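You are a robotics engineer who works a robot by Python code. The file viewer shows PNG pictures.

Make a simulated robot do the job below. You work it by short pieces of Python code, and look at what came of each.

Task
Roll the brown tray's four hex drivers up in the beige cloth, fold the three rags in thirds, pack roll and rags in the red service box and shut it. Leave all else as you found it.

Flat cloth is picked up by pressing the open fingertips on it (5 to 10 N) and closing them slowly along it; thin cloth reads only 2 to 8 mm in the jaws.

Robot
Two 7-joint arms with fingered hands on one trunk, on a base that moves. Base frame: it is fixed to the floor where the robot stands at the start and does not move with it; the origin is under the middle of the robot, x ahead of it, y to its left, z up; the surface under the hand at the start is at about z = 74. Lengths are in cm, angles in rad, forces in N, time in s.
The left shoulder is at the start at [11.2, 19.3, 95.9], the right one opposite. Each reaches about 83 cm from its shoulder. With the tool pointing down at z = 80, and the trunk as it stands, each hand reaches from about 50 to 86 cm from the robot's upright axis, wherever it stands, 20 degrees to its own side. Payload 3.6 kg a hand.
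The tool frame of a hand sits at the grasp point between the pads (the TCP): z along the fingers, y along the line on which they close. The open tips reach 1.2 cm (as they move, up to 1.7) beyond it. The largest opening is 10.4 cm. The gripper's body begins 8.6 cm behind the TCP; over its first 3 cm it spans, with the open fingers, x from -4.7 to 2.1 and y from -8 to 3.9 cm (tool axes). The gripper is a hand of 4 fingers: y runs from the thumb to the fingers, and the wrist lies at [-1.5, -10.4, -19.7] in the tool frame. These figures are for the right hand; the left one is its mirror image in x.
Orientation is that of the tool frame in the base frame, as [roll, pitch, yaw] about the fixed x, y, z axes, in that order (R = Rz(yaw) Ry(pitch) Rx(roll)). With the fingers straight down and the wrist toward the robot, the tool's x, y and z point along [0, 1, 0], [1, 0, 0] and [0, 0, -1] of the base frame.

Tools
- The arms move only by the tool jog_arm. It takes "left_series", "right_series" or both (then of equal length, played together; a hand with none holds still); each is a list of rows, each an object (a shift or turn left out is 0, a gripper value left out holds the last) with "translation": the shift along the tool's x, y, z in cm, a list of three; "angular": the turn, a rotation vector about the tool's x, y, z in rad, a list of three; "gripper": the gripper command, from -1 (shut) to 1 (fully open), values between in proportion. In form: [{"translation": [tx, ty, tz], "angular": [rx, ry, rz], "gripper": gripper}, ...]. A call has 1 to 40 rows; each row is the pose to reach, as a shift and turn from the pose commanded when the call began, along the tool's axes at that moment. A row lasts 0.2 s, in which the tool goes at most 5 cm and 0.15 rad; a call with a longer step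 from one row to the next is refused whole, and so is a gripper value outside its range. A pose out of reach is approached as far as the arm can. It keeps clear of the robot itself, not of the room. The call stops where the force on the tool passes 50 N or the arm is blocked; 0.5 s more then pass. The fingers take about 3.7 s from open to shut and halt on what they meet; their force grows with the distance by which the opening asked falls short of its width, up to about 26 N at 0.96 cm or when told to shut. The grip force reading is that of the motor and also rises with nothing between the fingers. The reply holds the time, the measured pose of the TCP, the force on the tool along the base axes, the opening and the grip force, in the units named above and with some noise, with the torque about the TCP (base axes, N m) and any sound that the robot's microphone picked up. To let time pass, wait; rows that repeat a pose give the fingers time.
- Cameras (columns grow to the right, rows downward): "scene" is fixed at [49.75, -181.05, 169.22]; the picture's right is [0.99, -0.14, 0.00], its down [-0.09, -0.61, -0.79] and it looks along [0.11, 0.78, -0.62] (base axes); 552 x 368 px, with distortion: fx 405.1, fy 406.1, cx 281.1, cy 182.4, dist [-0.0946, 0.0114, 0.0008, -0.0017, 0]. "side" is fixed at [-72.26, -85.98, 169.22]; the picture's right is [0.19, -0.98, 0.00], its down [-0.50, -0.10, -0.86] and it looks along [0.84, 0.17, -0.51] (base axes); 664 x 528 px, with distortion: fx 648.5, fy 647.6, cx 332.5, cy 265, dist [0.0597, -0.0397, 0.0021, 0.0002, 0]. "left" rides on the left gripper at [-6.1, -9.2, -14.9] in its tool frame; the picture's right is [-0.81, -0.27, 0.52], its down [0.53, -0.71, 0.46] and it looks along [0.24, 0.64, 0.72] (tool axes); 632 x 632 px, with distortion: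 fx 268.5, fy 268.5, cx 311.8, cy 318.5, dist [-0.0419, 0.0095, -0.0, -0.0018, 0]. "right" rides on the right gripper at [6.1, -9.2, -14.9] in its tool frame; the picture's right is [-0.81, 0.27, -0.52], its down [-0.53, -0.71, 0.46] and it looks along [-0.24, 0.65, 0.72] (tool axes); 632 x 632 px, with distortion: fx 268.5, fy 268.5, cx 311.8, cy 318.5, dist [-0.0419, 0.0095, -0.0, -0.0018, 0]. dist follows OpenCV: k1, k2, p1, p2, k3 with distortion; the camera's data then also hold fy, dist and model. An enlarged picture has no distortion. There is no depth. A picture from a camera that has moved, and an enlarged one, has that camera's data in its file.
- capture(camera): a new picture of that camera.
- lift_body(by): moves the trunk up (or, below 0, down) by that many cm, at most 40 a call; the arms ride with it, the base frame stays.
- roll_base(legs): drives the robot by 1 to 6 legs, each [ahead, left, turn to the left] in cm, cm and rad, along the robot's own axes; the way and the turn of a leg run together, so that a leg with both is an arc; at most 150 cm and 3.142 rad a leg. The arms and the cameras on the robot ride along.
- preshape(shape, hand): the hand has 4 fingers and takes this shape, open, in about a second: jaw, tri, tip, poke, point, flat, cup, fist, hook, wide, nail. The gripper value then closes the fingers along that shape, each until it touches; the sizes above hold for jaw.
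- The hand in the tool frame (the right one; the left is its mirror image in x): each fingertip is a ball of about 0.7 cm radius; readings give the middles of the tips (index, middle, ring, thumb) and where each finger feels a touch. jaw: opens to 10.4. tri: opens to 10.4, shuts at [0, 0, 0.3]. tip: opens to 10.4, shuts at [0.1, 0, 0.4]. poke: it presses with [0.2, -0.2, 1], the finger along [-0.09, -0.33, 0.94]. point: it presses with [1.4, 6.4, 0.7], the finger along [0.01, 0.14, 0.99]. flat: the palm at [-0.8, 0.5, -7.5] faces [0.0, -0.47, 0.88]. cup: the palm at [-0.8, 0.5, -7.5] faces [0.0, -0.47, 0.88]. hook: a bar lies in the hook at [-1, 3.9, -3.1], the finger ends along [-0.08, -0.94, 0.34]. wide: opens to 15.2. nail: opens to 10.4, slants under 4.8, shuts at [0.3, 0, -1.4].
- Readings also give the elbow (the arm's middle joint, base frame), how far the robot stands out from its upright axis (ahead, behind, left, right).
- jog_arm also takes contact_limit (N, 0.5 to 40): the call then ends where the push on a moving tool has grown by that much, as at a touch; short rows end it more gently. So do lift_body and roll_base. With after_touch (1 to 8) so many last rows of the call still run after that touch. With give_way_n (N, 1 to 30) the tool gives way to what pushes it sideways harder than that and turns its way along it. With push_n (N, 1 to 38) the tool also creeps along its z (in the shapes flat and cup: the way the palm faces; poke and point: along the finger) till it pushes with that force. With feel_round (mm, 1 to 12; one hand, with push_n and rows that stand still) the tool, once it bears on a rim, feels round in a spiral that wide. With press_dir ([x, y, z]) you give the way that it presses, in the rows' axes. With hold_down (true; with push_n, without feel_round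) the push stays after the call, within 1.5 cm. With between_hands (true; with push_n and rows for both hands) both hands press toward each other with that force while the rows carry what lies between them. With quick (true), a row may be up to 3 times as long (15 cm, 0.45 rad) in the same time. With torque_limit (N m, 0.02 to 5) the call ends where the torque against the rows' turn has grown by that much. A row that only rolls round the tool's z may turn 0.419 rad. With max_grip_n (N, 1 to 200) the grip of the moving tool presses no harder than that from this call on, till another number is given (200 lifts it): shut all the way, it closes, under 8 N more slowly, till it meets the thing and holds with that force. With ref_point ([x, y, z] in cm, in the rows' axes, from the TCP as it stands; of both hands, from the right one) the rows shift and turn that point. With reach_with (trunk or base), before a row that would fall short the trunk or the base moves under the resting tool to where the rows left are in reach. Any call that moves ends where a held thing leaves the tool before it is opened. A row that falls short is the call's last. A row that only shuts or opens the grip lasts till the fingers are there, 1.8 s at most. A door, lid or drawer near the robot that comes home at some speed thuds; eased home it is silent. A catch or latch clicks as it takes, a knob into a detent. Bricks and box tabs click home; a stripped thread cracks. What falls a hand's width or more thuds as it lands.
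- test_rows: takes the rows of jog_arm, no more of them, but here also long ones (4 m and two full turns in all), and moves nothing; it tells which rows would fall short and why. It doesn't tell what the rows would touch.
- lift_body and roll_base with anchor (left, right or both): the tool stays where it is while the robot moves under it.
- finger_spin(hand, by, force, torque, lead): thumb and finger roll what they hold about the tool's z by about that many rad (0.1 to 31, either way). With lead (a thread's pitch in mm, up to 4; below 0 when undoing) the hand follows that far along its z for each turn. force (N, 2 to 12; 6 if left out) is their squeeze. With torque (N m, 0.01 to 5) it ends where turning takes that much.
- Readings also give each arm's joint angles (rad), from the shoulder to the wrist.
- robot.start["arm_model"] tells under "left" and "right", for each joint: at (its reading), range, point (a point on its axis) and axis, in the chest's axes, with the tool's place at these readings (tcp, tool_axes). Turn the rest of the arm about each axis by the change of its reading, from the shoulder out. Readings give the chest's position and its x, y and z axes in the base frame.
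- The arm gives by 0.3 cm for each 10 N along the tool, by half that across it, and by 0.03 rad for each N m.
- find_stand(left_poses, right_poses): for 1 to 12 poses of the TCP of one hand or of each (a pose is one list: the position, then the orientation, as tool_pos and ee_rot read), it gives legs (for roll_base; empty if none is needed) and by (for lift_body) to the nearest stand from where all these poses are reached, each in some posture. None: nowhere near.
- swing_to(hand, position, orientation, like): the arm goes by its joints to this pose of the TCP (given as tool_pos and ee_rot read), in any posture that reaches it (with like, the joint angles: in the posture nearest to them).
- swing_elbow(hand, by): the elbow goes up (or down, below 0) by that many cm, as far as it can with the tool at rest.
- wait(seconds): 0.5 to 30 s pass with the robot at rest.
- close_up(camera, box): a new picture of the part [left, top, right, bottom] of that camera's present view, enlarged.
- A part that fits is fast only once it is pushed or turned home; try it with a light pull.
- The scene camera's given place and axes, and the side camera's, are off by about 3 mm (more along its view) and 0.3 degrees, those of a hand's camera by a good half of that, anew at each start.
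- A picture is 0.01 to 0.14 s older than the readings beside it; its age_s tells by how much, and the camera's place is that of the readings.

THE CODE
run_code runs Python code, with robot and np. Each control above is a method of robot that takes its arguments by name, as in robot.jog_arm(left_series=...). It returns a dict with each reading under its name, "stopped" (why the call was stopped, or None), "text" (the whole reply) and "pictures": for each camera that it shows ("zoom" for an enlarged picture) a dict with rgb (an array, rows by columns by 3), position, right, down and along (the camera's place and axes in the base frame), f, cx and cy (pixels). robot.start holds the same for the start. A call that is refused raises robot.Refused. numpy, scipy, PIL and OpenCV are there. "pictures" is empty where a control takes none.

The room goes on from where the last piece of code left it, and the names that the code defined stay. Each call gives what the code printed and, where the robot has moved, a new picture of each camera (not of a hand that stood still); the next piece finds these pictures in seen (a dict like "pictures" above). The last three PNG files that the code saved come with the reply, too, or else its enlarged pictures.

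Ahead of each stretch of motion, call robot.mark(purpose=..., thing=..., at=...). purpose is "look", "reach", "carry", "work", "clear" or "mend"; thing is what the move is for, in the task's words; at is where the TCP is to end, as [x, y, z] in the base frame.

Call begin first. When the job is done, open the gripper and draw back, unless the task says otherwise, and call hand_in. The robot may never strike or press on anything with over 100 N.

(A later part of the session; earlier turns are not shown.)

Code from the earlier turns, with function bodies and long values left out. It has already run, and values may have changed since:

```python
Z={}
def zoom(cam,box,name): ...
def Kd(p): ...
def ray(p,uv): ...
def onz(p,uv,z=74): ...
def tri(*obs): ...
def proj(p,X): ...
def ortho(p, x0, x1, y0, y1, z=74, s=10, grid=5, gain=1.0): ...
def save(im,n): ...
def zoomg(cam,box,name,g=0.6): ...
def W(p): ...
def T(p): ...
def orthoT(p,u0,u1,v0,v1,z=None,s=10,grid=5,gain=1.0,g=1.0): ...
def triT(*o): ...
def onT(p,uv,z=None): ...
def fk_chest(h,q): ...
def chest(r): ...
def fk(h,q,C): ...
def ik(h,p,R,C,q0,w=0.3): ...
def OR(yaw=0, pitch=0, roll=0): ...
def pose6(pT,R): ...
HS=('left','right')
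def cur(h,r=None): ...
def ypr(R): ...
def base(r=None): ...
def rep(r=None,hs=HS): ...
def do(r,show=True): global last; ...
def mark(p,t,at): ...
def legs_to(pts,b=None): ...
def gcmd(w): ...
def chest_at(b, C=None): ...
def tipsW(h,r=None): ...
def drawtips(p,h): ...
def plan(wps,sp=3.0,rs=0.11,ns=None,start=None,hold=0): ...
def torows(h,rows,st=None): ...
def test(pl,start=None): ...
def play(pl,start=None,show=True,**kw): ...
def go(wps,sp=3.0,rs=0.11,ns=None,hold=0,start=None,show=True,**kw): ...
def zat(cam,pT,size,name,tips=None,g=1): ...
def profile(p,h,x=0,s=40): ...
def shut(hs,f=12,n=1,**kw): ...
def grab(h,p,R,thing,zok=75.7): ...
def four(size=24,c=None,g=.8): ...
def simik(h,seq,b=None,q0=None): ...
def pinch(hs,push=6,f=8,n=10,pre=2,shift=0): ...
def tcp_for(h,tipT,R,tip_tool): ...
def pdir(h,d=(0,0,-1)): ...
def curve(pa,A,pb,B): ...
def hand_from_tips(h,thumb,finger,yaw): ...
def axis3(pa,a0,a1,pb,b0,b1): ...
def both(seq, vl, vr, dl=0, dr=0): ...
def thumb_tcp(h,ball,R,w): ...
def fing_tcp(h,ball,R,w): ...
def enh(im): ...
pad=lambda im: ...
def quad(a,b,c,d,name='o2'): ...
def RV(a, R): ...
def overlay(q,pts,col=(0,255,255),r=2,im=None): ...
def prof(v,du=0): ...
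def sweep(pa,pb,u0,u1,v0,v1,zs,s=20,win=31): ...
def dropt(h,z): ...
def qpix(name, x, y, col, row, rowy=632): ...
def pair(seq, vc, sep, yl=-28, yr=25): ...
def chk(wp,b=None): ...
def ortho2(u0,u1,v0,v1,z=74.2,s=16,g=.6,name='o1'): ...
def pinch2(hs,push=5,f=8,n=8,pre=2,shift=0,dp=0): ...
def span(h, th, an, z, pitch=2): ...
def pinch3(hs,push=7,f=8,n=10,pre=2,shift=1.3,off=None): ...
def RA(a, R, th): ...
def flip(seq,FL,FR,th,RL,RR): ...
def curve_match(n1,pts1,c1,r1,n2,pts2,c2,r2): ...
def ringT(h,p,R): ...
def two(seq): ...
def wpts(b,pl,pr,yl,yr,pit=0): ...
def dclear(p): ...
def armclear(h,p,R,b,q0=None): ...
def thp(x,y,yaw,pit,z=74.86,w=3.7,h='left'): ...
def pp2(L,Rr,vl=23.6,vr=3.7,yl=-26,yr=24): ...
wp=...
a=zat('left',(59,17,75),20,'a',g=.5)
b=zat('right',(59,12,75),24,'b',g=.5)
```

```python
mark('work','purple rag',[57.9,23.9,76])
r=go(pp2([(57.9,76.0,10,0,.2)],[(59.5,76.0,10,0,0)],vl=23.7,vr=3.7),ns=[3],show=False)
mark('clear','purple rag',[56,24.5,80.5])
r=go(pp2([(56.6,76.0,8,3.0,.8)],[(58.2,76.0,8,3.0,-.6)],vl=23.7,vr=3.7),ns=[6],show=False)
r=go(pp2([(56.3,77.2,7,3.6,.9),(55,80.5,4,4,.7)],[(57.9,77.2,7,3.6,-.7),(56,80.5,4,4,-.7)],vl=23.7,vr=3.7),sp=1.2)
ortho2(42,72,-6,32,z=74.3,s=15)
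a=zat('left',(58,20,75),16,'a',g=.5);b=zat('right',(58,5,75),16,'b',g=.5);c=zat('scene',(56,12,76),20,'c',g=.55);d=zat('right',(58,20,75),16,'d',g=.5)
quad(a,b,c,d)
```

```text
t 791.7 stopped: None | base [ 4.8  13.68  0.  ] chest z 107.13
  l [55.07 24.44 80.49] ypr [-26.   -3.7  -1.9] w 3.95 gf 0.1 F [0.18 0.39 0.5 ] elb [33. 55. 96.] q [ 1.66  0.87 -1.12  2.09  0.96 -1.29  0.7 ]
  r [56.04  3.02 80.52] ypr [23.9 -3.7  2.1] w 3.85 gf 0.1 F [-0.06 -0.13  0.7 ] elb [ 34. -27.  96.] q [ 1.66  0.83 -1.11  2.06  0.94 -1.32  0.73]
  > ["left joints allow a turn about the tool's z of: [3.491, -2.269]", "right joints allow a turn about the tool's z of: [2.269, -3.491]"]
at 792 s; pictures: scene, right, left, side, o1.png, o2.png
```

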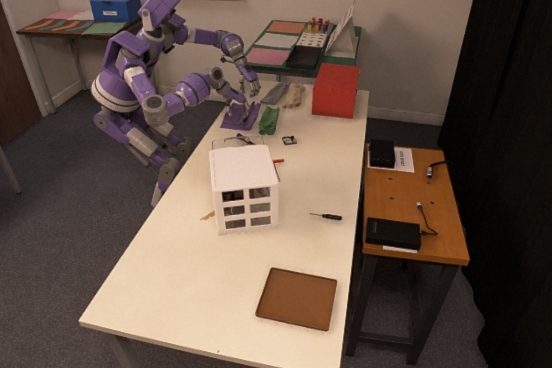

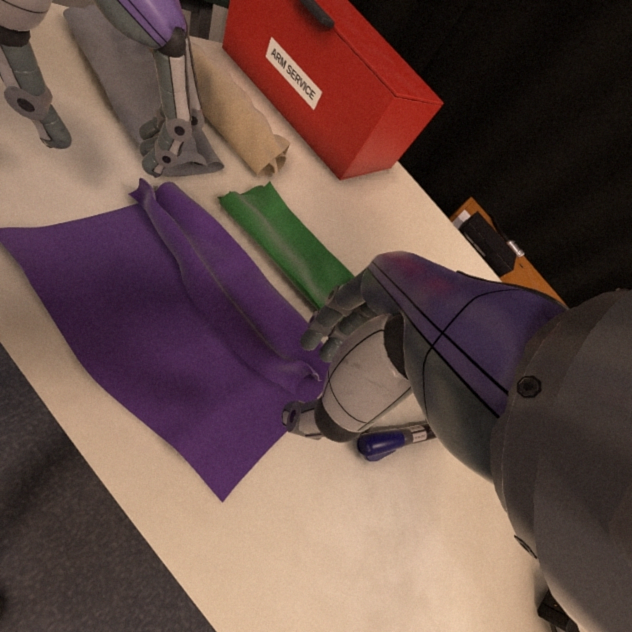

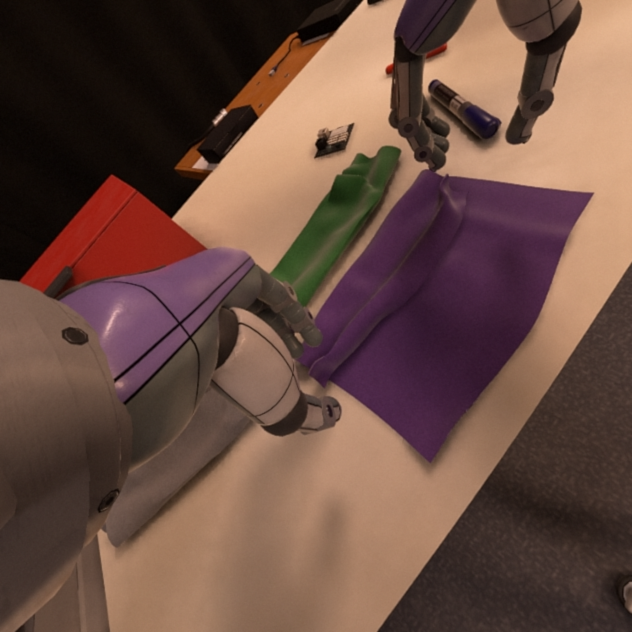

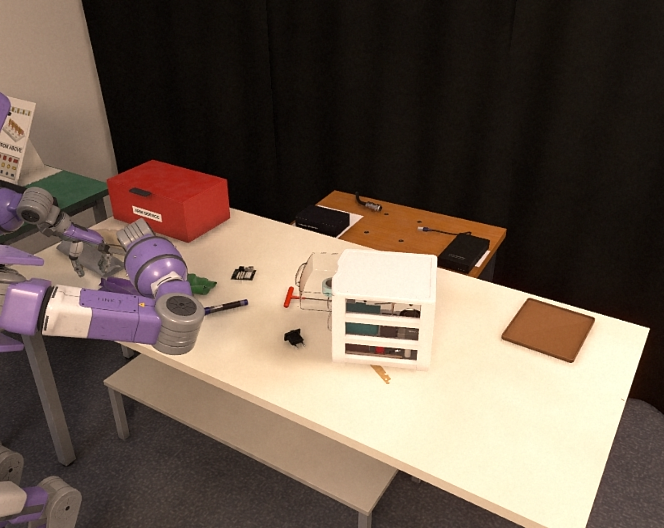

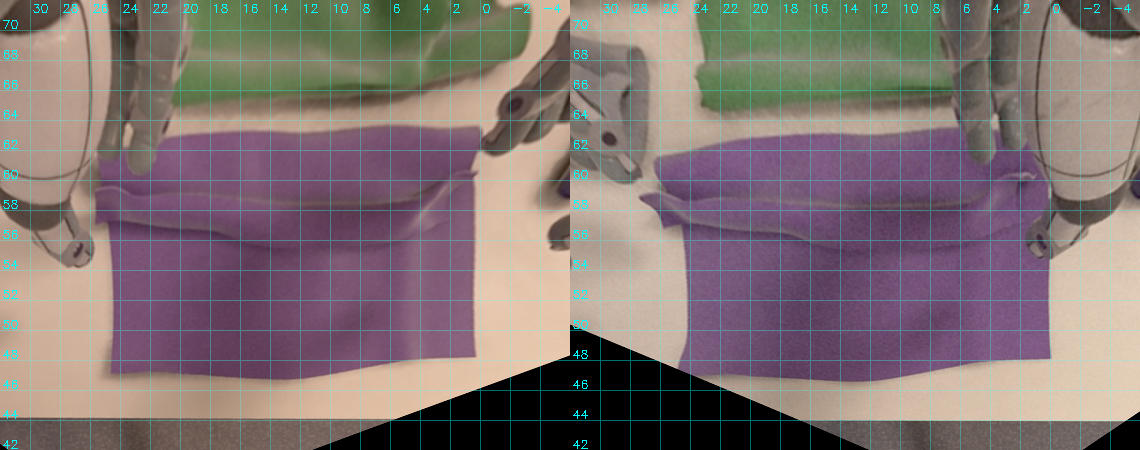

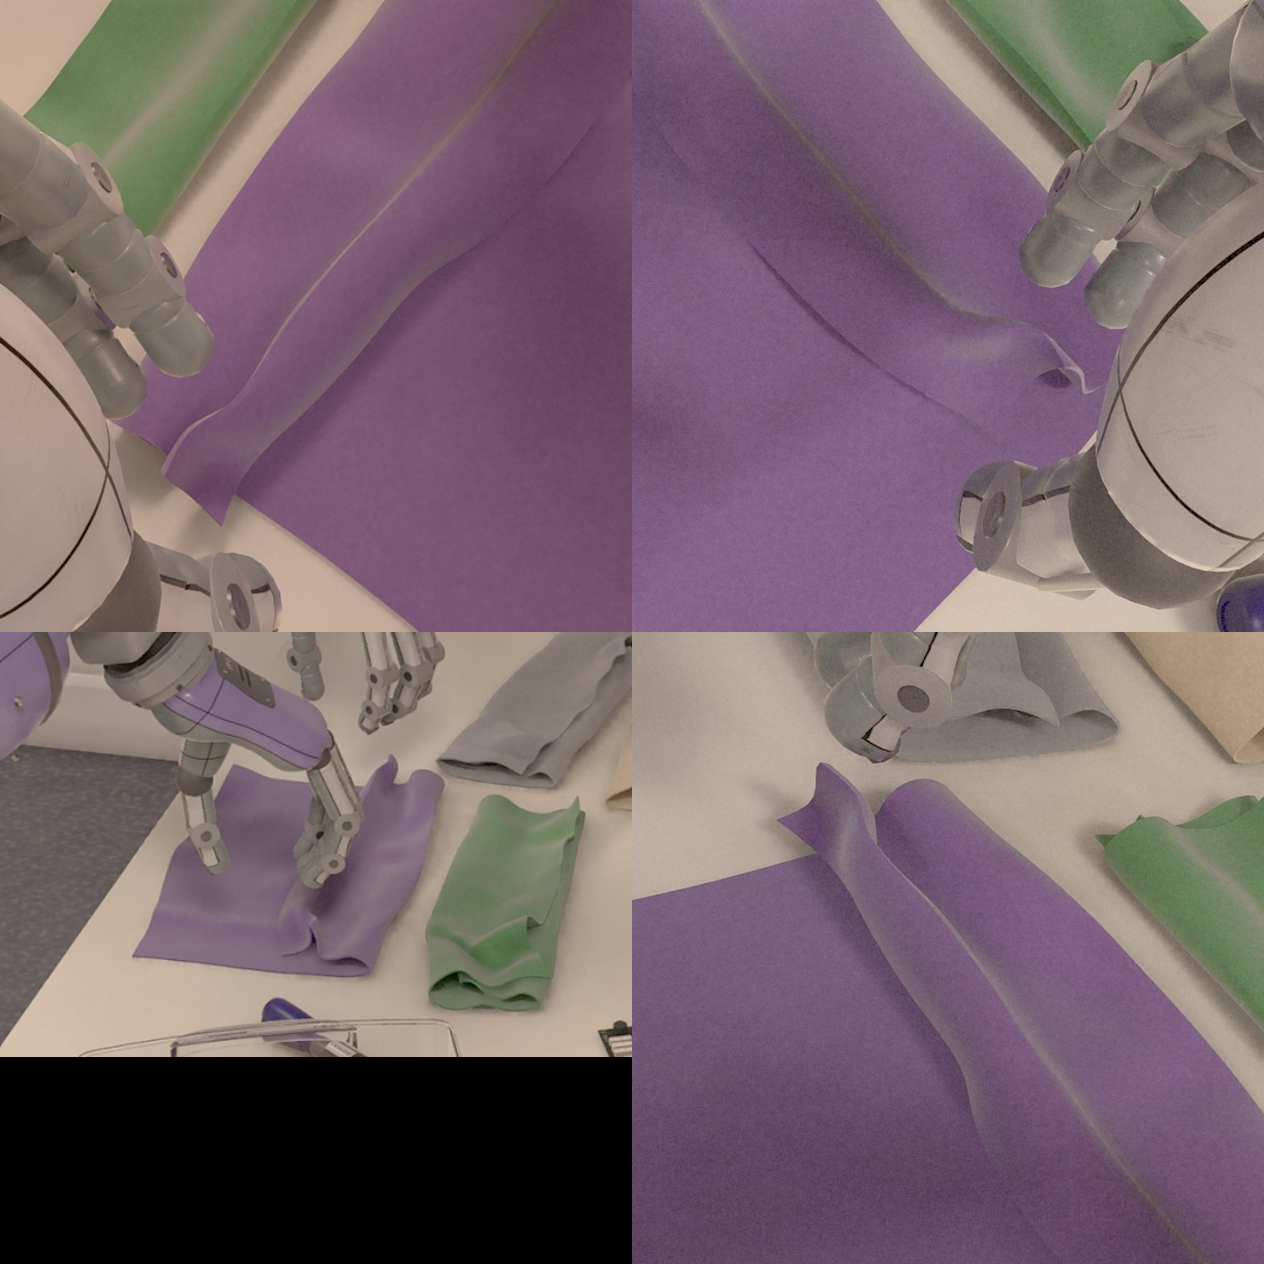

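```python
RL=OR(-89);RR=OR(95)
pL=thumb_tcp('left',[48.7,24.05,75.1],RL,4.0);pR=thumb_tcp('right',[49.75,0.85,75.1],RR,4.0)
print(pL,pR)
mark('reach','purple rag',pL)
wp={'left':[((51.5,23,81),OR(-60),4),(pL+[0,0,4],RL,4.0)],'right':[((52.5,3,81),OR(62),4),(pR+[0,0,4],RR,4.0)]}
chk(wp)
r=go(wp,sp=2,rs=.13,show=False)
r=robot.roll_base(legs=legs_to([(13.5,12.5,0)]),anchor='both');do(r)
ortho2(42,72,-6,32,z=74.0,s=15)
wp={'left':[(pL+[0,0,1.8],RL,4.0),(pL+[0,0,.15],RL,4.0)],'right':[(pR+[0,0,1.8],RR,4.0),(pR+[0,0,.15],RR,4.0)]}
r=go(wp,sp=1.3)
a=zat('left',(48.7,21,74.5),11,'a',g=.55);d=zat('right',(49.5,3.5,74.5),11,'d',g=.55)
for q,h in((a,'left'),(d,'right')): q['im']=overlay(q,dropt(h,74.0),r=3)
save(np.hstack([a['im'],d['im']]),'s1')
print(T(tipsW('left')),T(tipsW('right')))
```

```text
[48.75 21.32 75.43] [49.51  3.57 75.43]
  l [51.5 23.  81. ] [-60.  -0.   0.] q [ 1.62  0.94 -1.08  2.11  1.3  -1.11  0.02] err 0.0 0.00 elb [31. 56. 96.] wr [ 48.  33. 101.]
  l [48.75 21.32 79.43] [-89.  -0.   0.] q [ 1.6   0.85 -1.07  1.99  1.58 -1.2  -0.58] err 0.0 0.00 elb [33. 54. 95.] wr [50. 32. 99.]
  r [52.5  3.  81. ] [62. -0.  0.] q [ 1.6   0.93 -1.03  2.05  1.34 -1.12 -0.08] err 0.0 0.00 elb [ 31. -29.  96.] wr [ 49.  -7. 101.]
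  r [49.51  3.57 79.43] [95. -0.  0.] q [ 1.57  0.85 -1.01  1.92  1.66 -1.29 -0.76] err 0.0 0.00 elb [ 33. -28.  94.] wr [52. -7. 99.]
t 797.0 stopped: None | base [13.04 12.01  0.06] chest z 107.22
  l [48.78 21.16 79.43] ypr [-89.1   0.1   0.1] w 3.96 gf 0.1 F [-0.27 -0.42  0.3 ] elb [37. 57. 97.] q [ 1.54  1.06 -1.13  2.33  1.52 -1.08 -0.41]
  r [49.53  3.4  79.38] ypr [94.8  0.  -0.2] w 3.85 gf 0.1 F [0.09 0.03 0.8 ] elb [ 38. -32.  96.] q [ 1.57  1.01 -1.13  2.27  1.59 -1.13 -0.54]
t 798.3 stopped: None | base [13.05 12.01  0.06] chest z 107.22
  l [48.76 21.3  75.6 ] ypr [-89.1   0.2   0.1] w 3.96 gf 0.1 F [-0.11 -0.57  0.5 ] elb [36. 57. 95.] q [ 1.46  1.05 -1.17  2.29  1.44 -1.02 -0.47]
  r [49.51  3.56 75.59] ypr [95.   0.  -0.2] w 3.85 gf 0.1 F [-0.07  0.19  1.1 ] elb [ 38. -32.  95.] q [ 1.49  0.99 -1.18  2.23  1.51 -1.07 -0.59]
  > ["left joints allow a turn about the tool's z of: [3.491, -0.524]", "right joints allow a turn about the tool's z of: [0.698, -3.316]"]
[[48.2  18.58 75.21]
 [49.89 18.59 75.2 ]
 [51.51 18.58 75.61]
 [48.67 24.16 75.26]] [[48.63  6.17 75.23]
 [50.36  6.27 75.21]
 [52.03  6.46 75.61]
 [49.83  0.87 75.21]]
at 798 s; pictures: scene, right, left, side, o1.png, s1.png
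```

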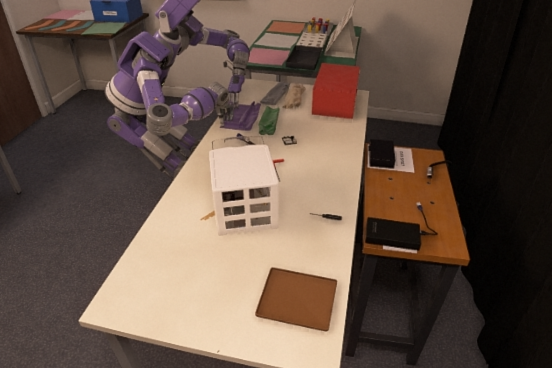

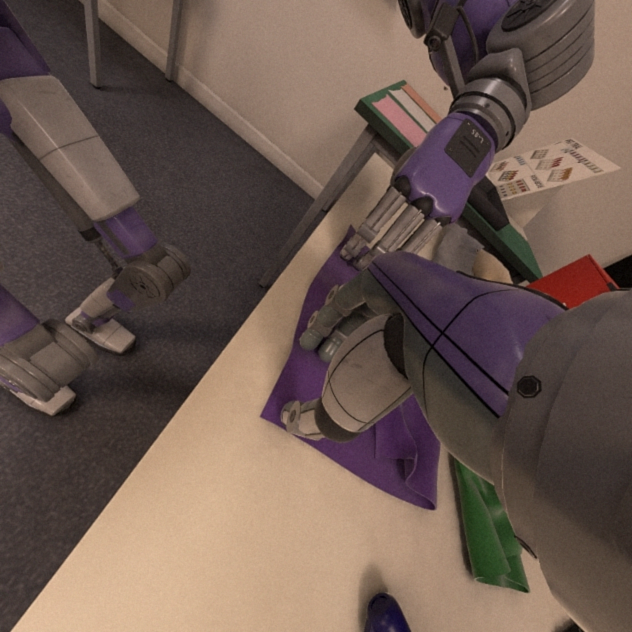

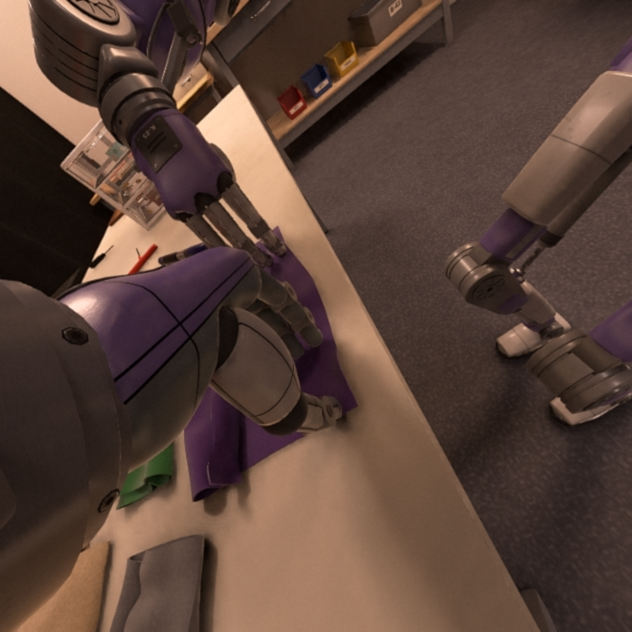

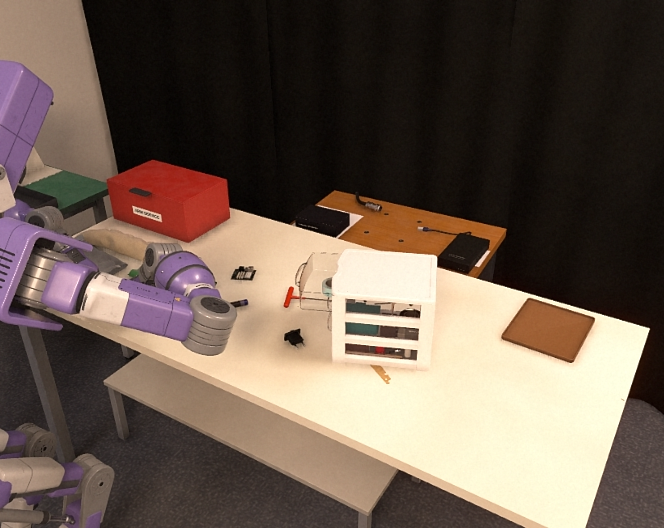

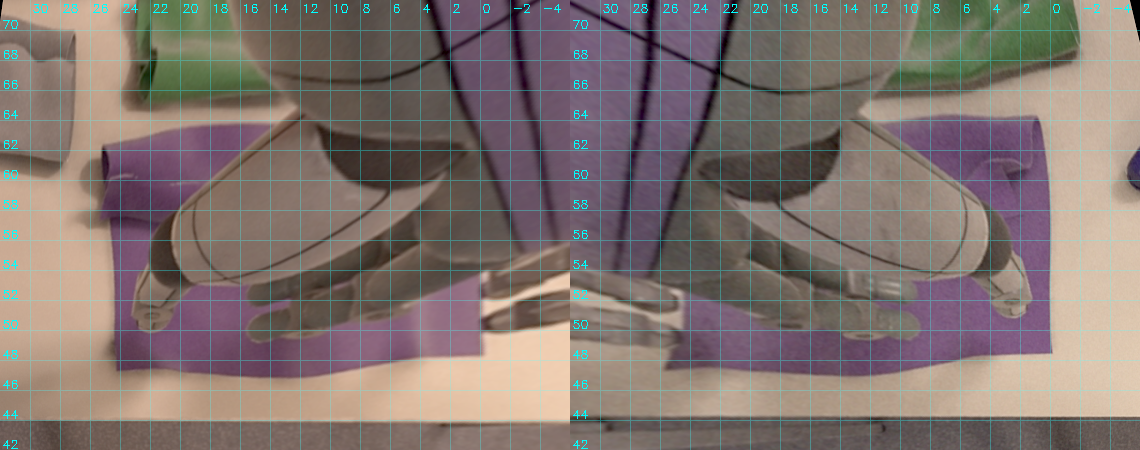

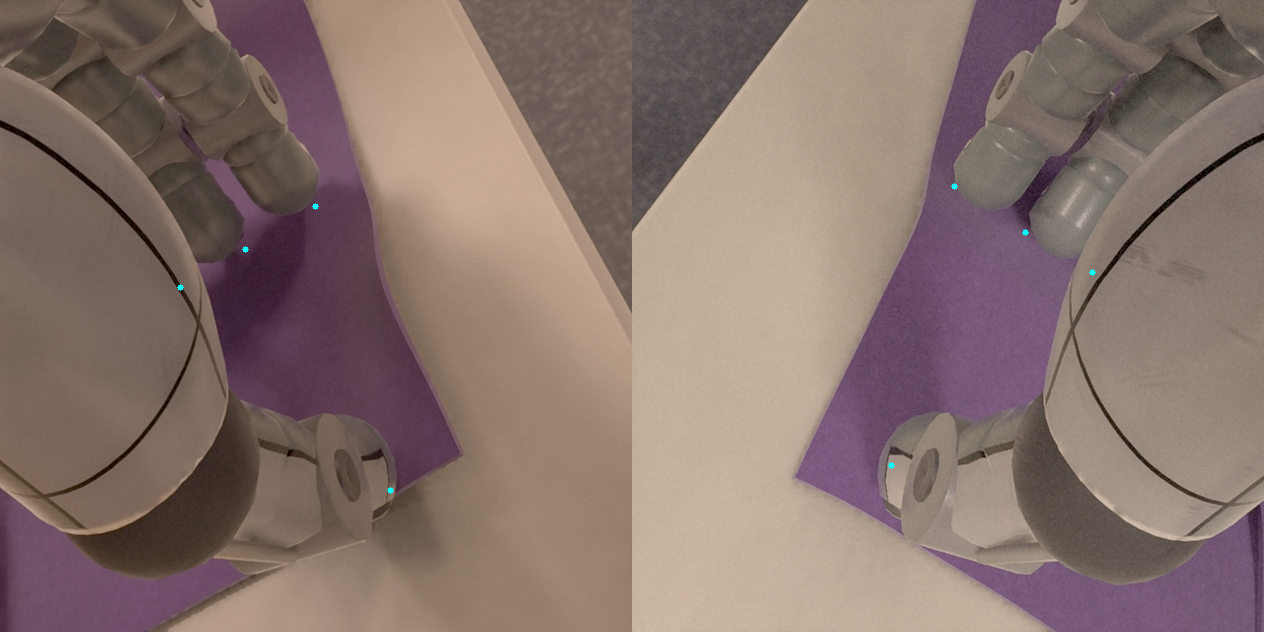

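```python
mark('work','purple rag',[48.8,19.5,75.2])
r=pinch3(HS,push=7,n=10,shift=1.3,off={'left':[0,.5,0]},pre=3)
pl,_=cur('left');pr,_=cur('right')
r=go({'left':[(pl+[0.05,0,.6],RL,0),(pl+[1.0,.25,3.0],RA(2,RL,3),0)],'right':[(pr+[0.05,0,.6],RR,0),(pr+[1.0,-.2,3.0],RA(2,RR,3),0)]},ns=[3,4],max_grip_n=12)
a=zat('left',(51,20,77),14,'a',g=.55);b=zat('right',(51,5,77),14,'b',g=.55);c=zat('scene',(55,12,76),22,'c',g=.55);d=zat('left',(58,23,75),14,'d',g=.55)
quad(a,b,c,d)
```

```text
t 801.6 stopped: None | base [13.06 12.02  0.06] chest z 107.23
  l [48.81 19.4  75.13] ypr [-89.1   0.5   0.2] w 1.56 gf 8.3 F [ 0.8  -2.16  7.4 ] elb [37. 56. 94.] q [ 1.46  0.99 -1.18  2.28  1.38 -1.03 -0.42]
  r [49.41  5.01 75.13] ypr [94.8  0.4 -0.3] w 1.19 gf 7.5 F [0.12 3.14 7.  ] elb [ 38. -31.  94.] q [ 1.49  0.95 -1.19  2.22  1.47 -1.07 -0.55]
  > ["left joints allow a turn about the tool's z of: [3.491, -0.698]", "right joints allow a turn about the tool's z of: [0.873, -3.316]"]
t 802.8 stopped: stopped in row 4 (right hand): the held thing left the tool; the commanded pose is now the measured one | base [13.06 12.02  0.06] chest z 107.22
  l [48.91 19.54 75.69] ypr [-89.1  -0.5  -0.5] w 0.82 gf 11.6 F [-0.27 -0.42  0.1 ] elb [38. 56. 94.] q [ 1.48  0.98 -1.18  2.28  1.4  -1.06 -0.4 ]
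  r [49.56  4.85 75.65] ypr [95.4 -0.3  0.7] w 0.0 gf 0.0 F [-0.03  0.09  0.7 ] elb [ 39. -31.  94.] q [ 1.5   0.94 -1.18  2.21  1.5  -1.1  -0.55]
  > ["left joints allow a turn about the tool's z of: [3.316, -0.698]", "right joints allow a turn about the tool's z of: [0.873, -3.142]", 'stopped in row 4 (right hand): the held thing left the tool; the commanded pose is now the measured one']
at 803 s; pictures: scene, right, left, side, o2.png
```

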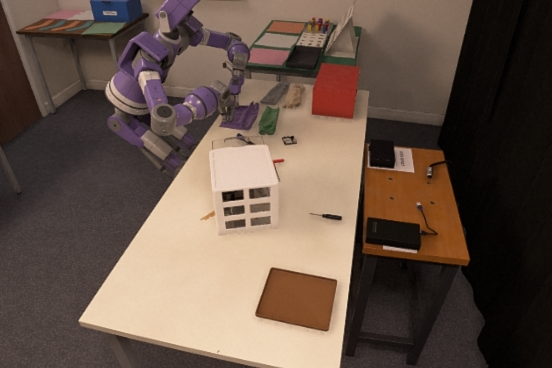

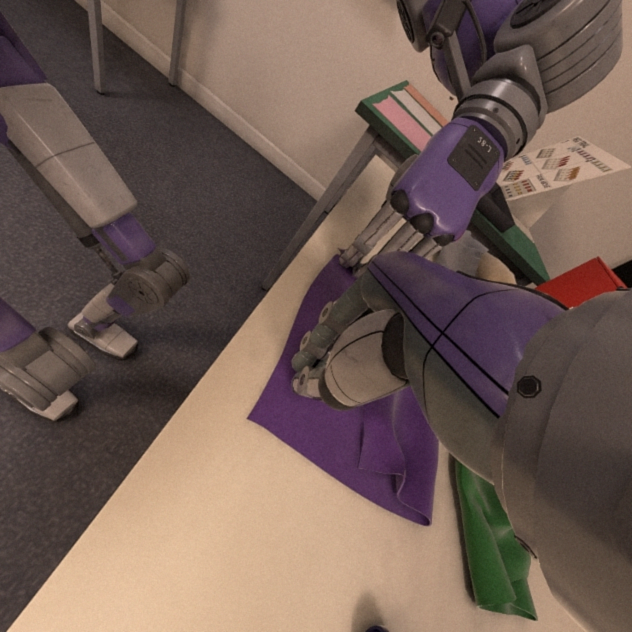

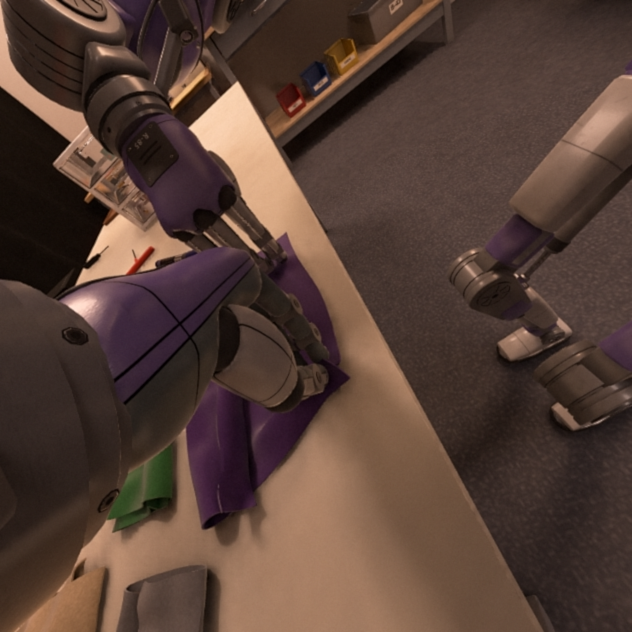

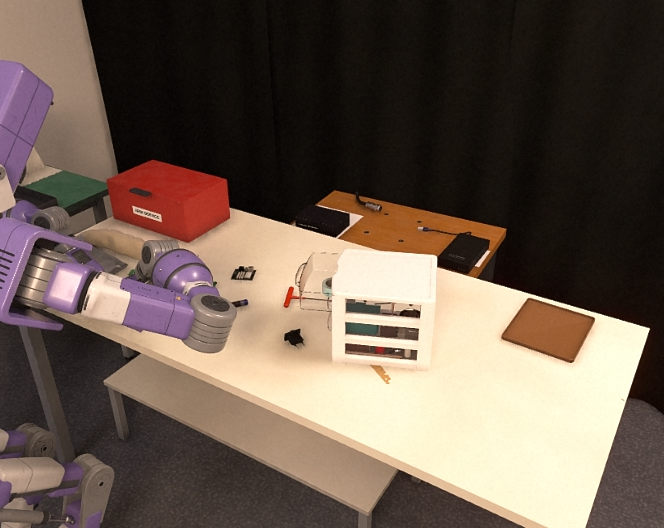

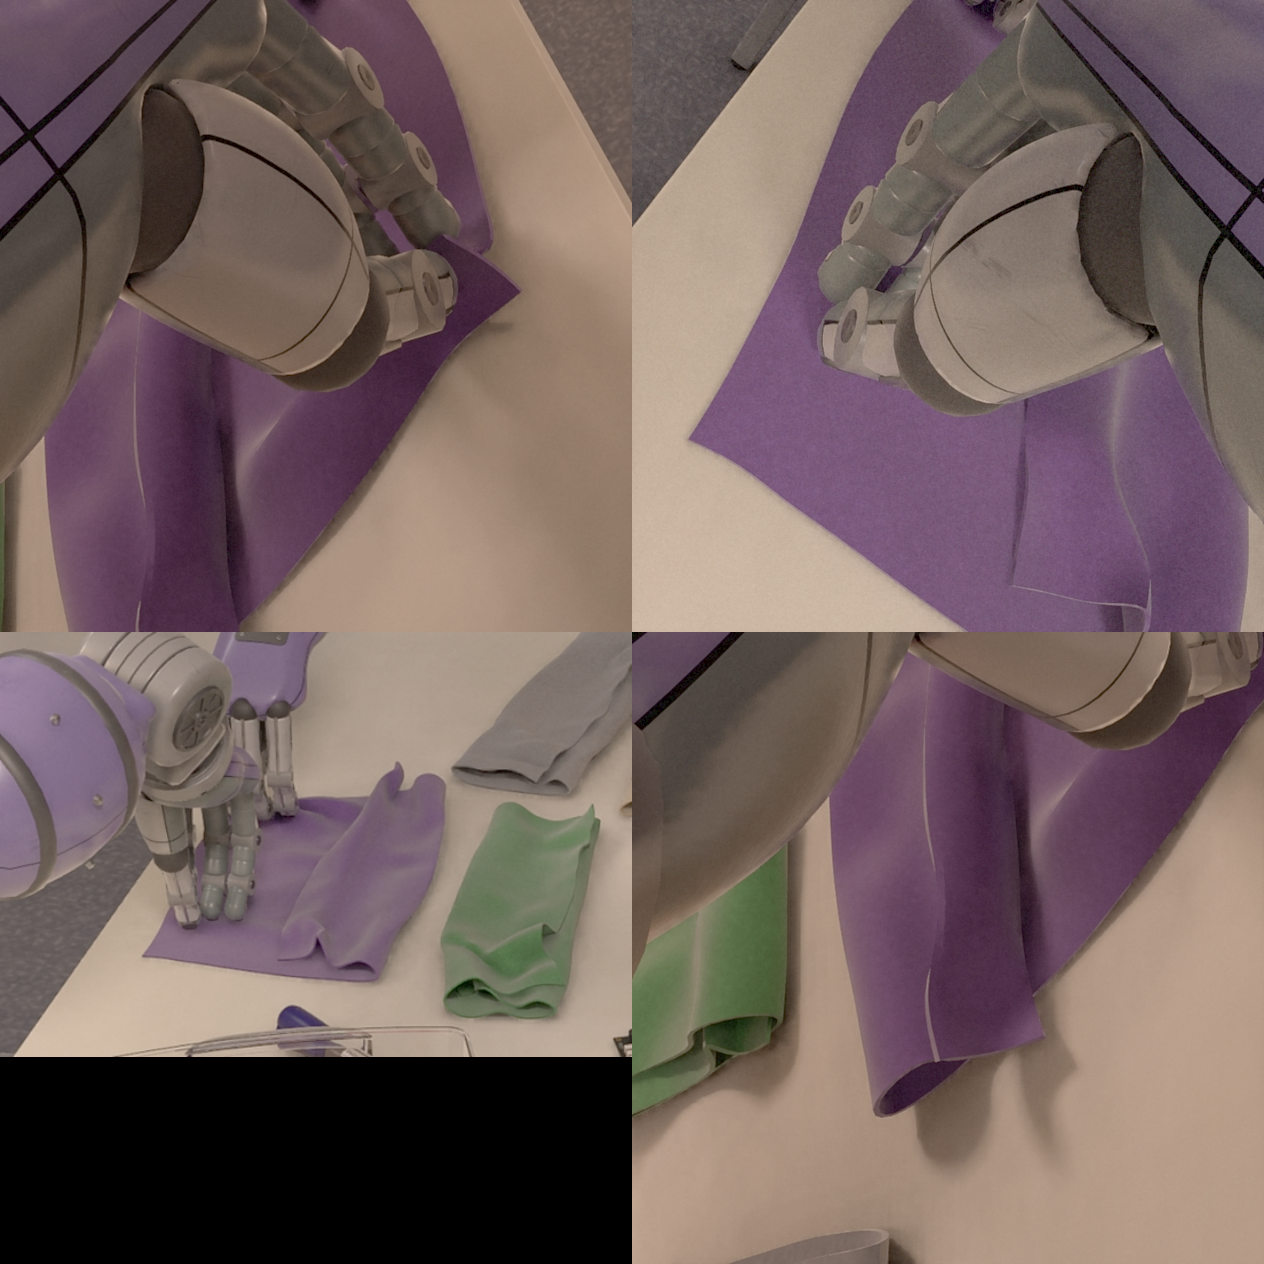

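```python
for x,y in [(688,439),(760,310),(800,215),(845,105),(820,530),(950,625)]:
    p,uv=qpix('b',x,y,1,0);print(onT(p,uv,74.0))
p,uv=qpix('d',880,1115,1,1);print('far left',onT(p,uv,74.6))
pr_=robot.capture(camera='right')['pictures']['right'];print('far right',onT(pr_,(430,525),74.6))
```

```text
[47.86  0.65 74.  ]
[47.85  4.03 74.  ]
[47.53  6.95 74.  ]
[47.03 11.12 74.  ]
[51.4   0.52 74.  ]
[55.16  0.28 74.  ]
far left [60.91 25.55 74.6 ]
far right [63.2   0.83 74.6 ]
at 803 s; pictures: none, as the robot has not moved
```

```python
RR=OR(93)
pR=thumb_tcp('right',[49.6,1.15,75.1],RR,4.1)
pl,Rl=cur('left');pr,Rr=cur('right')
mark('mend','purple rag',pR)
r=go({'left':[(pl,Rl,0),(pl+[0,-.3,0],Rl,0),(pl+[0,-.5,0],Rl,0)],'right':[(pr+[0,-.2,1.0],RR,1.2),(pR+[0,0,1.0],RR,4.1),(pR+[0,0,.15],RR,4.1)]},ns=[2,6,3])
d=zat('right',(49.5,3.5,74.5),11,'d',g=.55);d['im']=overlay(d,dropt('right',74.0),r=3)
save(d['im'],'s1')
```

```text
t 806.0 stopped: None | base [13.05 12.01  0.06] chest z 107.22
  l [48.9  19.07 75.68] ypr [-89.1  -0.4  -0.4] w 0.35 gf 12.0 F [ 0.02 -0.63  0.  ] elb [38. 55. 94.] q [ 1.48  0.96 -1.18  2.28  1.39 -1.06 -0.39]
  r [49.47  3.93 75.57] ypr [93.2 -0.1 -0.2] w 4.06 gf 0.0 F [-0.06 -0.13  1.  ] elb [ 38. -32.  94.] q [ 1.48  0.99 -1.17  2.24  1.47 -1.07 -0.54]
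  > ["left joints allow a turn about the tool's z of: [3.316, -0.698]", "right joints allow a turn about the tool's z of: [0.698, -3.316]"]
at 806 s; pictures: scene, right, left, side, s1.png
```

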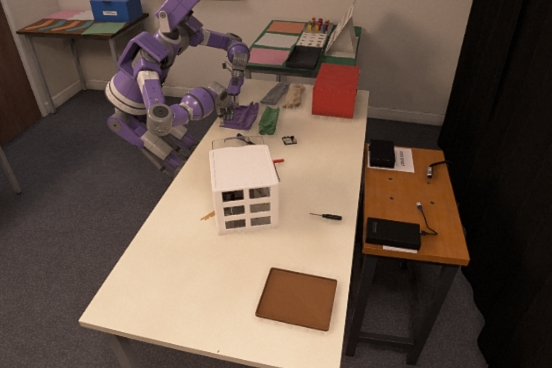

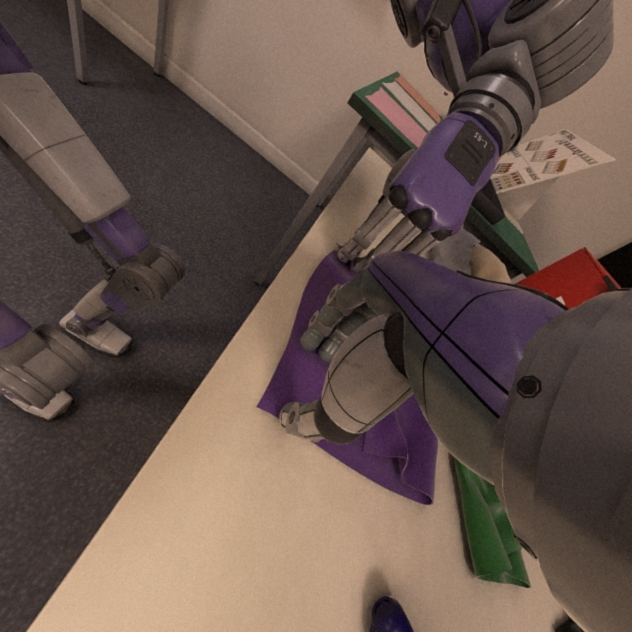

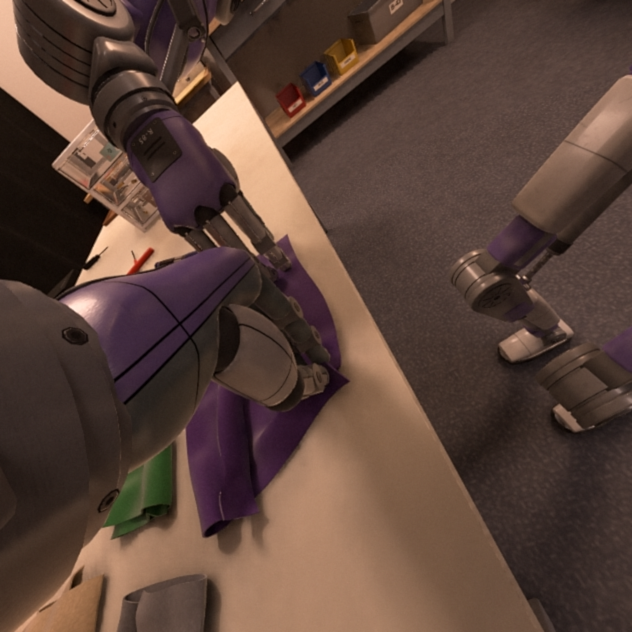

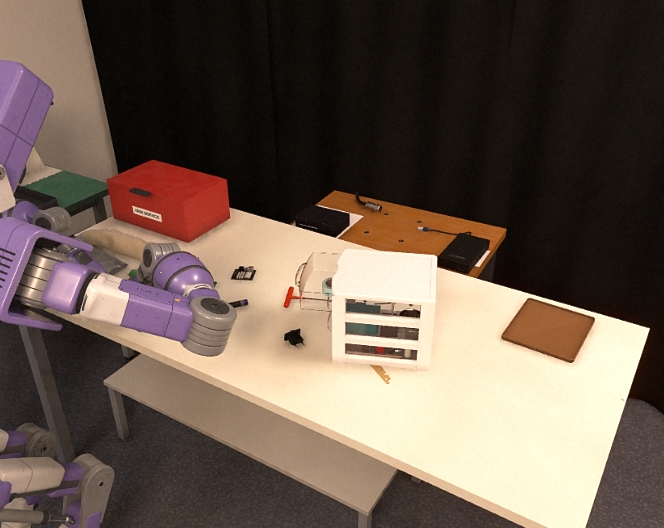

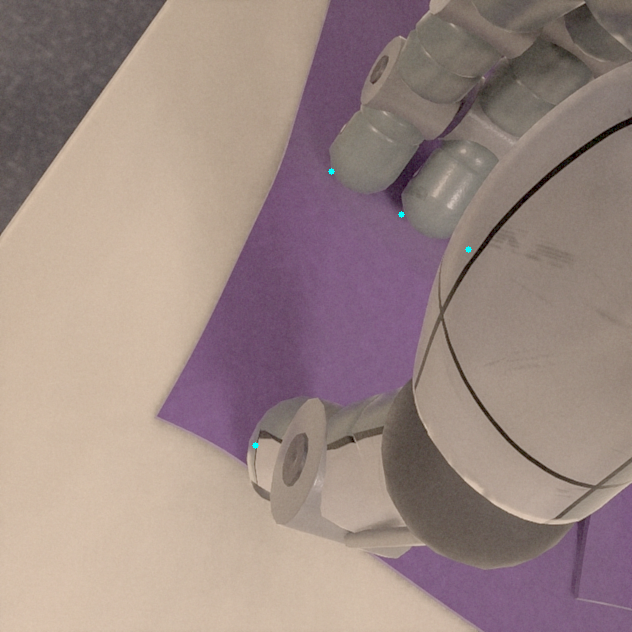

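```python
mark('mend','purple rag',[49.4,5.8,75.2])
r=pinch3(['right'],push=7,n=10,shift=1.7,off={'right':[0,.1,0]},pre=3)
pl,_=cur('left');pr,_=cur('right')
r=go({'left':[(pl+[0.05,0,.2],RL,0),(pl+[1.0,.1,2.5],RA(2,RL,3),0)],'right':[(pr+[0.05,0,.6],RR,0),(pr+[1.0,0,3.0],RA(2,RR,3),0)]},ns=[3,4],max_grip_n=12)
a=zat('left',(51,20,77),14,'a',g=.55);b=zat('right',(51,5,77),14,'b',g=.55);c=zat('scene',(55,12,76),22,'c',g=.55);d=zat('left',(50,8,77),14,'d',g=.55)
quad(a,b,c,d)
```

```text
t 809.3 stopped: None | base [13.06 12.02  0.06] chest z 107.23
  r [49.33  5.81 75.07] ypr [93.3  0.1 -0.2] w 1.4 gf 8.1 F [-0.26  0.12  8.1 ] elb [ 39. -31.  93.] q [ 1.48  0.93 -1.18  2.23  1.42 -1.07 -0.49]
  > ["right joints allow a turn about the tool's z of: [0.873, -3.316]"]
t 811.2 stopped: None | base [13.05 12.01  0.06] chest z 107.22
  l [49.91 19.15 78.23] ypr [-89.1   0.2  -2.1] w 0.16 gf 11.7 F [-0.14 -0.48  0.2 ] elb [39. 55. 95.] q [ 1.53  0.95 -1.13  2.25  1.5  -1.11 -0.4 ]
  r [50.38  5.68 77.81] ypr [92.7 -0.2  2. ] w 0.66 gf 12.1 F [-0.28 -0.1   0.8 ] elb [ 40. -30.  94.] q [ 1.54  0.91 -1.14  2.2   1.52 -1.15 -0.47]
  > ["left joints allow a turn about the tool's z of: [3.316, -0.698]", "right joints allow a turn about the tool's z of: [0.873, -3.142]"]
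at 814 s; pictures: scene, right, left, side, o2.png
```

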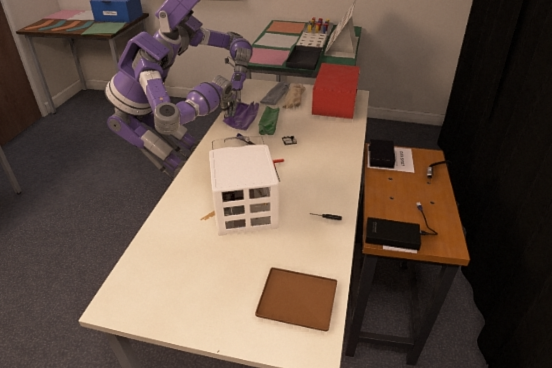

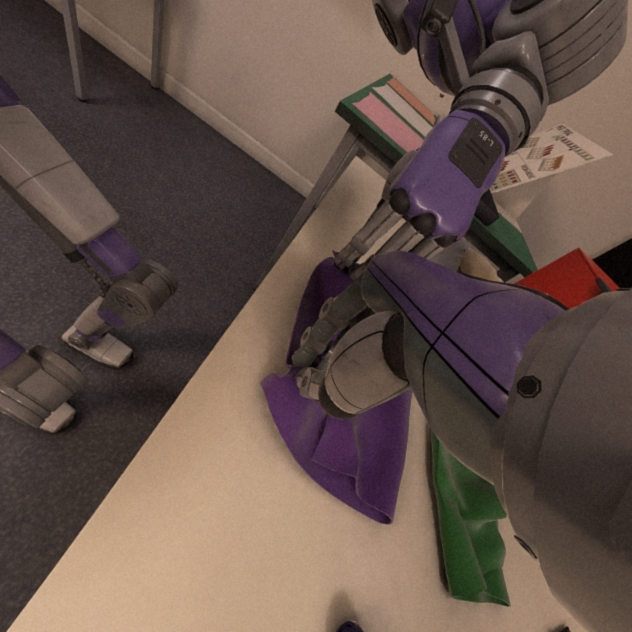

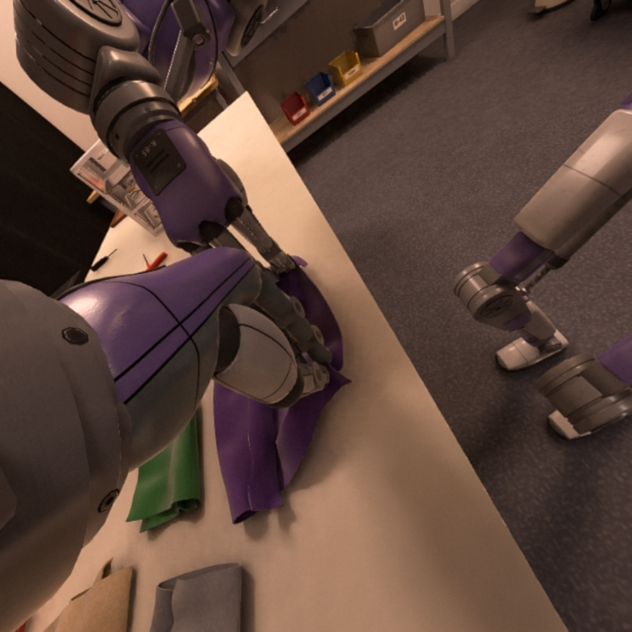

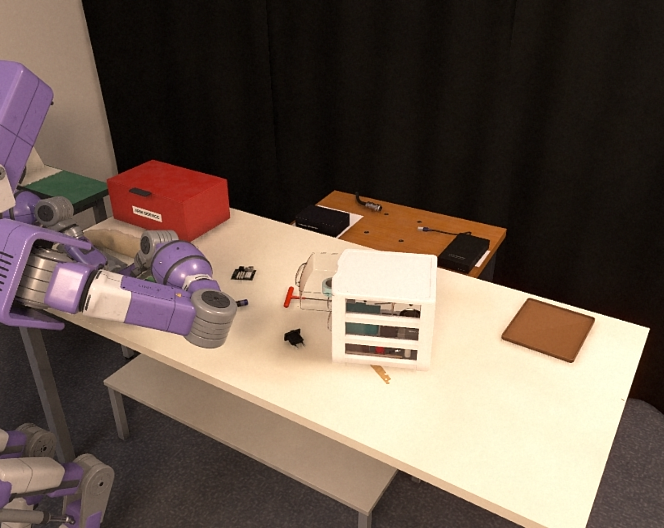

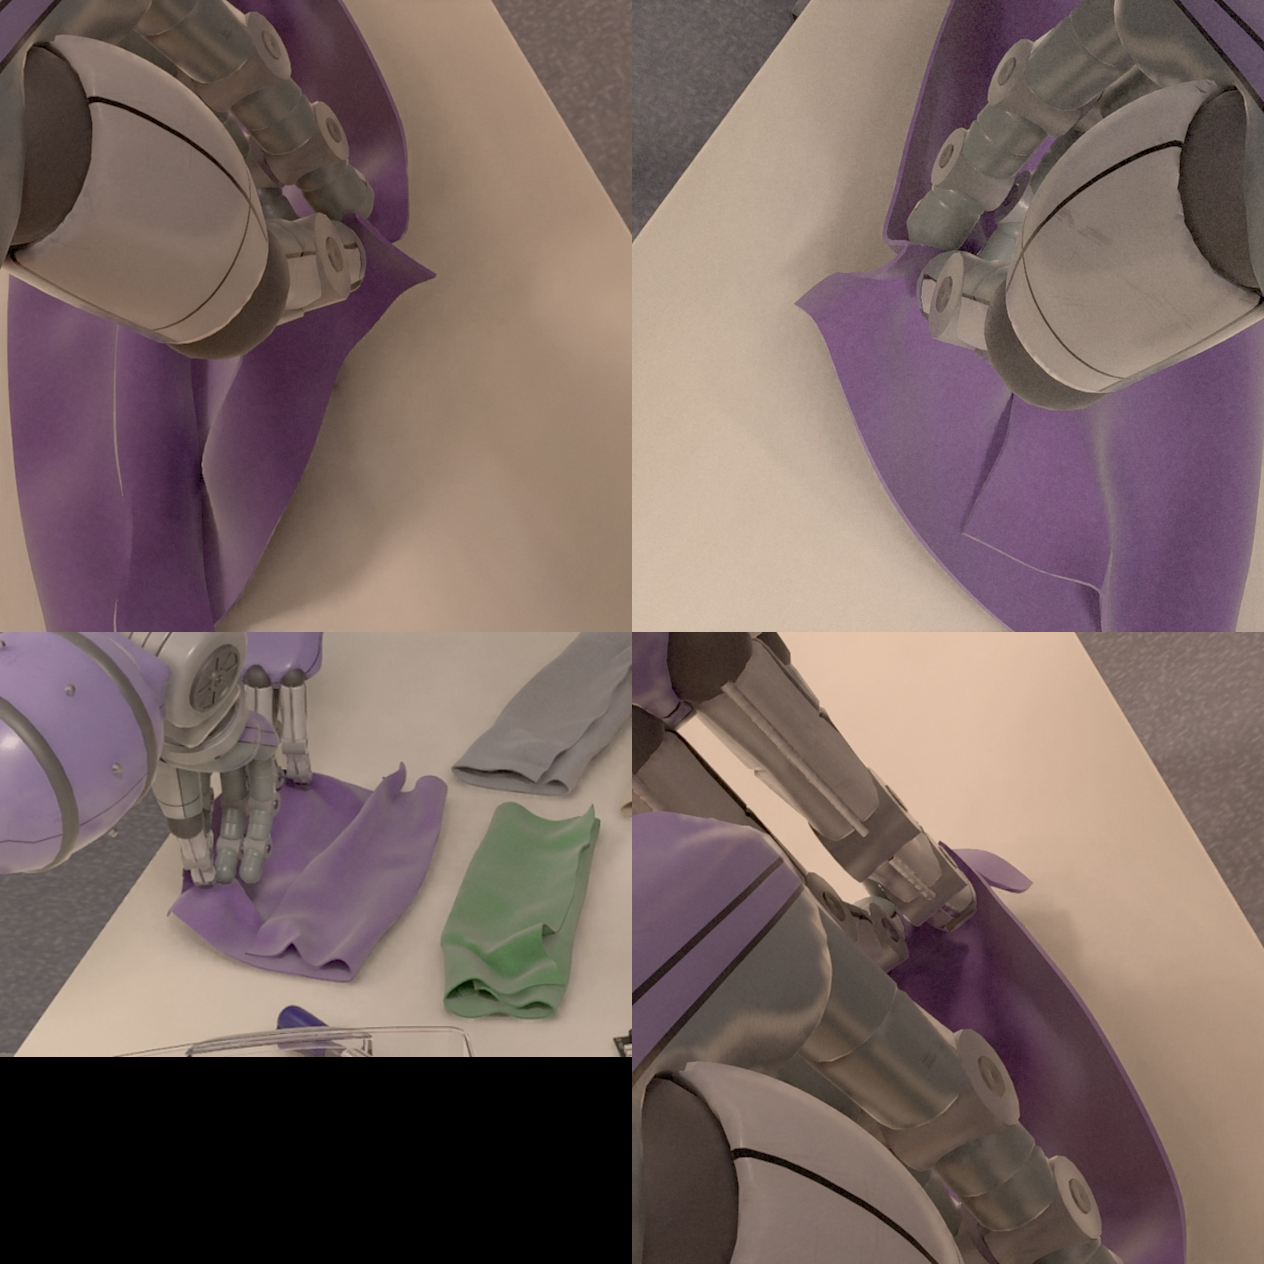

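```python
FL=(54.5,19.55);FR=(55.0,5.45)
wp=flip([(-3.6,79.0,6,0,-.15),(-2.0,79.9,11,0),(0,80.3,18,0),(2.4,79.6,26,0),(4.0,78.2,33,0)],FL,FR,2,RL,RR)
chk(wp)
mark('work','purple rag',wp['left'][-1][0])
r=go(wp,sp=1.0,rs=.06)
a=zat('left',(57,20,76),16,'a',g=.55);b=zat('scene',(57,12,76),22,'b',g=.55);c=zat('left',(57,8,77),16,'c',g=.55);d=zat('right',(58,4,76),16,'d',g=.55)
quad(a,d,b,c)
```

```text
l [50.91 19.27 79.  ] [-89.   0.  -6.] q [ 1.56  0.92 -1.12  2.17  1.6  -1.17 -0.43] err 0.0 0.00 elb [40. 55. 95.] wr [54. 30. 98.]
  l [52.5  19.48 79.9 ] [-89.   0. -11.] q [ 1.6   0.87 -1.1   2.04  1.71 -1.24 -0.47] err 0.0 0.00 elb [41. 54. 95.] wr [58. 30. 99.]
  l [54.5  19.55 80.3 ] [-89.   0. -18.] q [ 1.63  0.79 -1.1   1.86  1.83 -1.34 -0.53] err 0.0 0.00 elb [43. 52. 95.] wr [62. 30. 99.]
  l [56.9  19.63 79.6 ] [-89.   0. -26.] q [ 1.65  0.69 -1.11  1.61  1.92 -1.45 -0.6 ] err 0.0 0.00 elb [45. 49. 94.] wr [67. 30. 97.]
  l [58.5  19.69 78.2 ] [-89.   1. -33.] q [ 1.66  0.6  -1.12  1.38  1.97 -1.54 -0.66] err 0.0 0.00 elb [46. 47. 94.] wr [70. 31. 94.]
  r [51.4   5.47 79.  ] [93.  0.  6.] q [ 1.58  0.87 -1.12  2.12  1.63 -1.21 -0.5 ] err 0.0 0.00 elb [ 41. -29.  95.] wr [55. -5. 98.]
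  r [53.    5.38 79.9 ] [93.  0. 11.] q [ 1.62  0.82 -1.11  1.99  1.73 -1.28 -0.54] err 0.0 0.00 elb [ 42. -28.  95.] wr [59. -5. 99.]
  r [55.    5.45 80.3 ] [93.  0. 18.] q [ 1.65  0.74 -1.11  1.8   1.84 -1.38 -0.58] err 0.0 0.00 elb [ 44. -26.  95.] wr [63. -5. 99.]
  r [57.4   5.53 79.6 ] [93.  0. 26.] q [ 1.68  0.63 -1.12  1.55  1.92 -1.5  -0.65] err 0.0 0.00 elb [ 46. -23.  94.] wr [68. -5. 97.]
  r [59.    5.59 78.2 ] [93.  1. 33.] q [ 1.69  0.52 -1.14  1.31  1.97 -1.59 -0.71] err 0.0 0.00 elb [ 47. -21.  94.] wr [71. -4. 94.]
t 818.0 stopped: None | base [13.06 12.02  0.06] chest z 107.2
  l [58.51 19.72 78.19] ypr [-88.9   0.3 -32.9] w 0.16 gf 12.1 F [-0.83  0.23  0.6 ] elb [46. 47. 94.] q [ 1.68  0.6  -1.15  1.38  1.98 -1.53 -0.67]
  r [59.01  5.63 78.17] ypr [92.7  0.7 33.3] w 0.66 gf 12.0 F [-0.61 -1.51  0.6 ] elb [ 48. -21.  94.] q [ 1.7   0.53 -1.16  1.3   1.99 -1.58 -0.72]
  > ["left joints allow a turn about the tool's z of: [0.873, -3.665]", "right joints allow a turn about the tool's z of: [3.665, -0.698]"]
at 819 s; pictures: scene, right, left, side, o2.png
```

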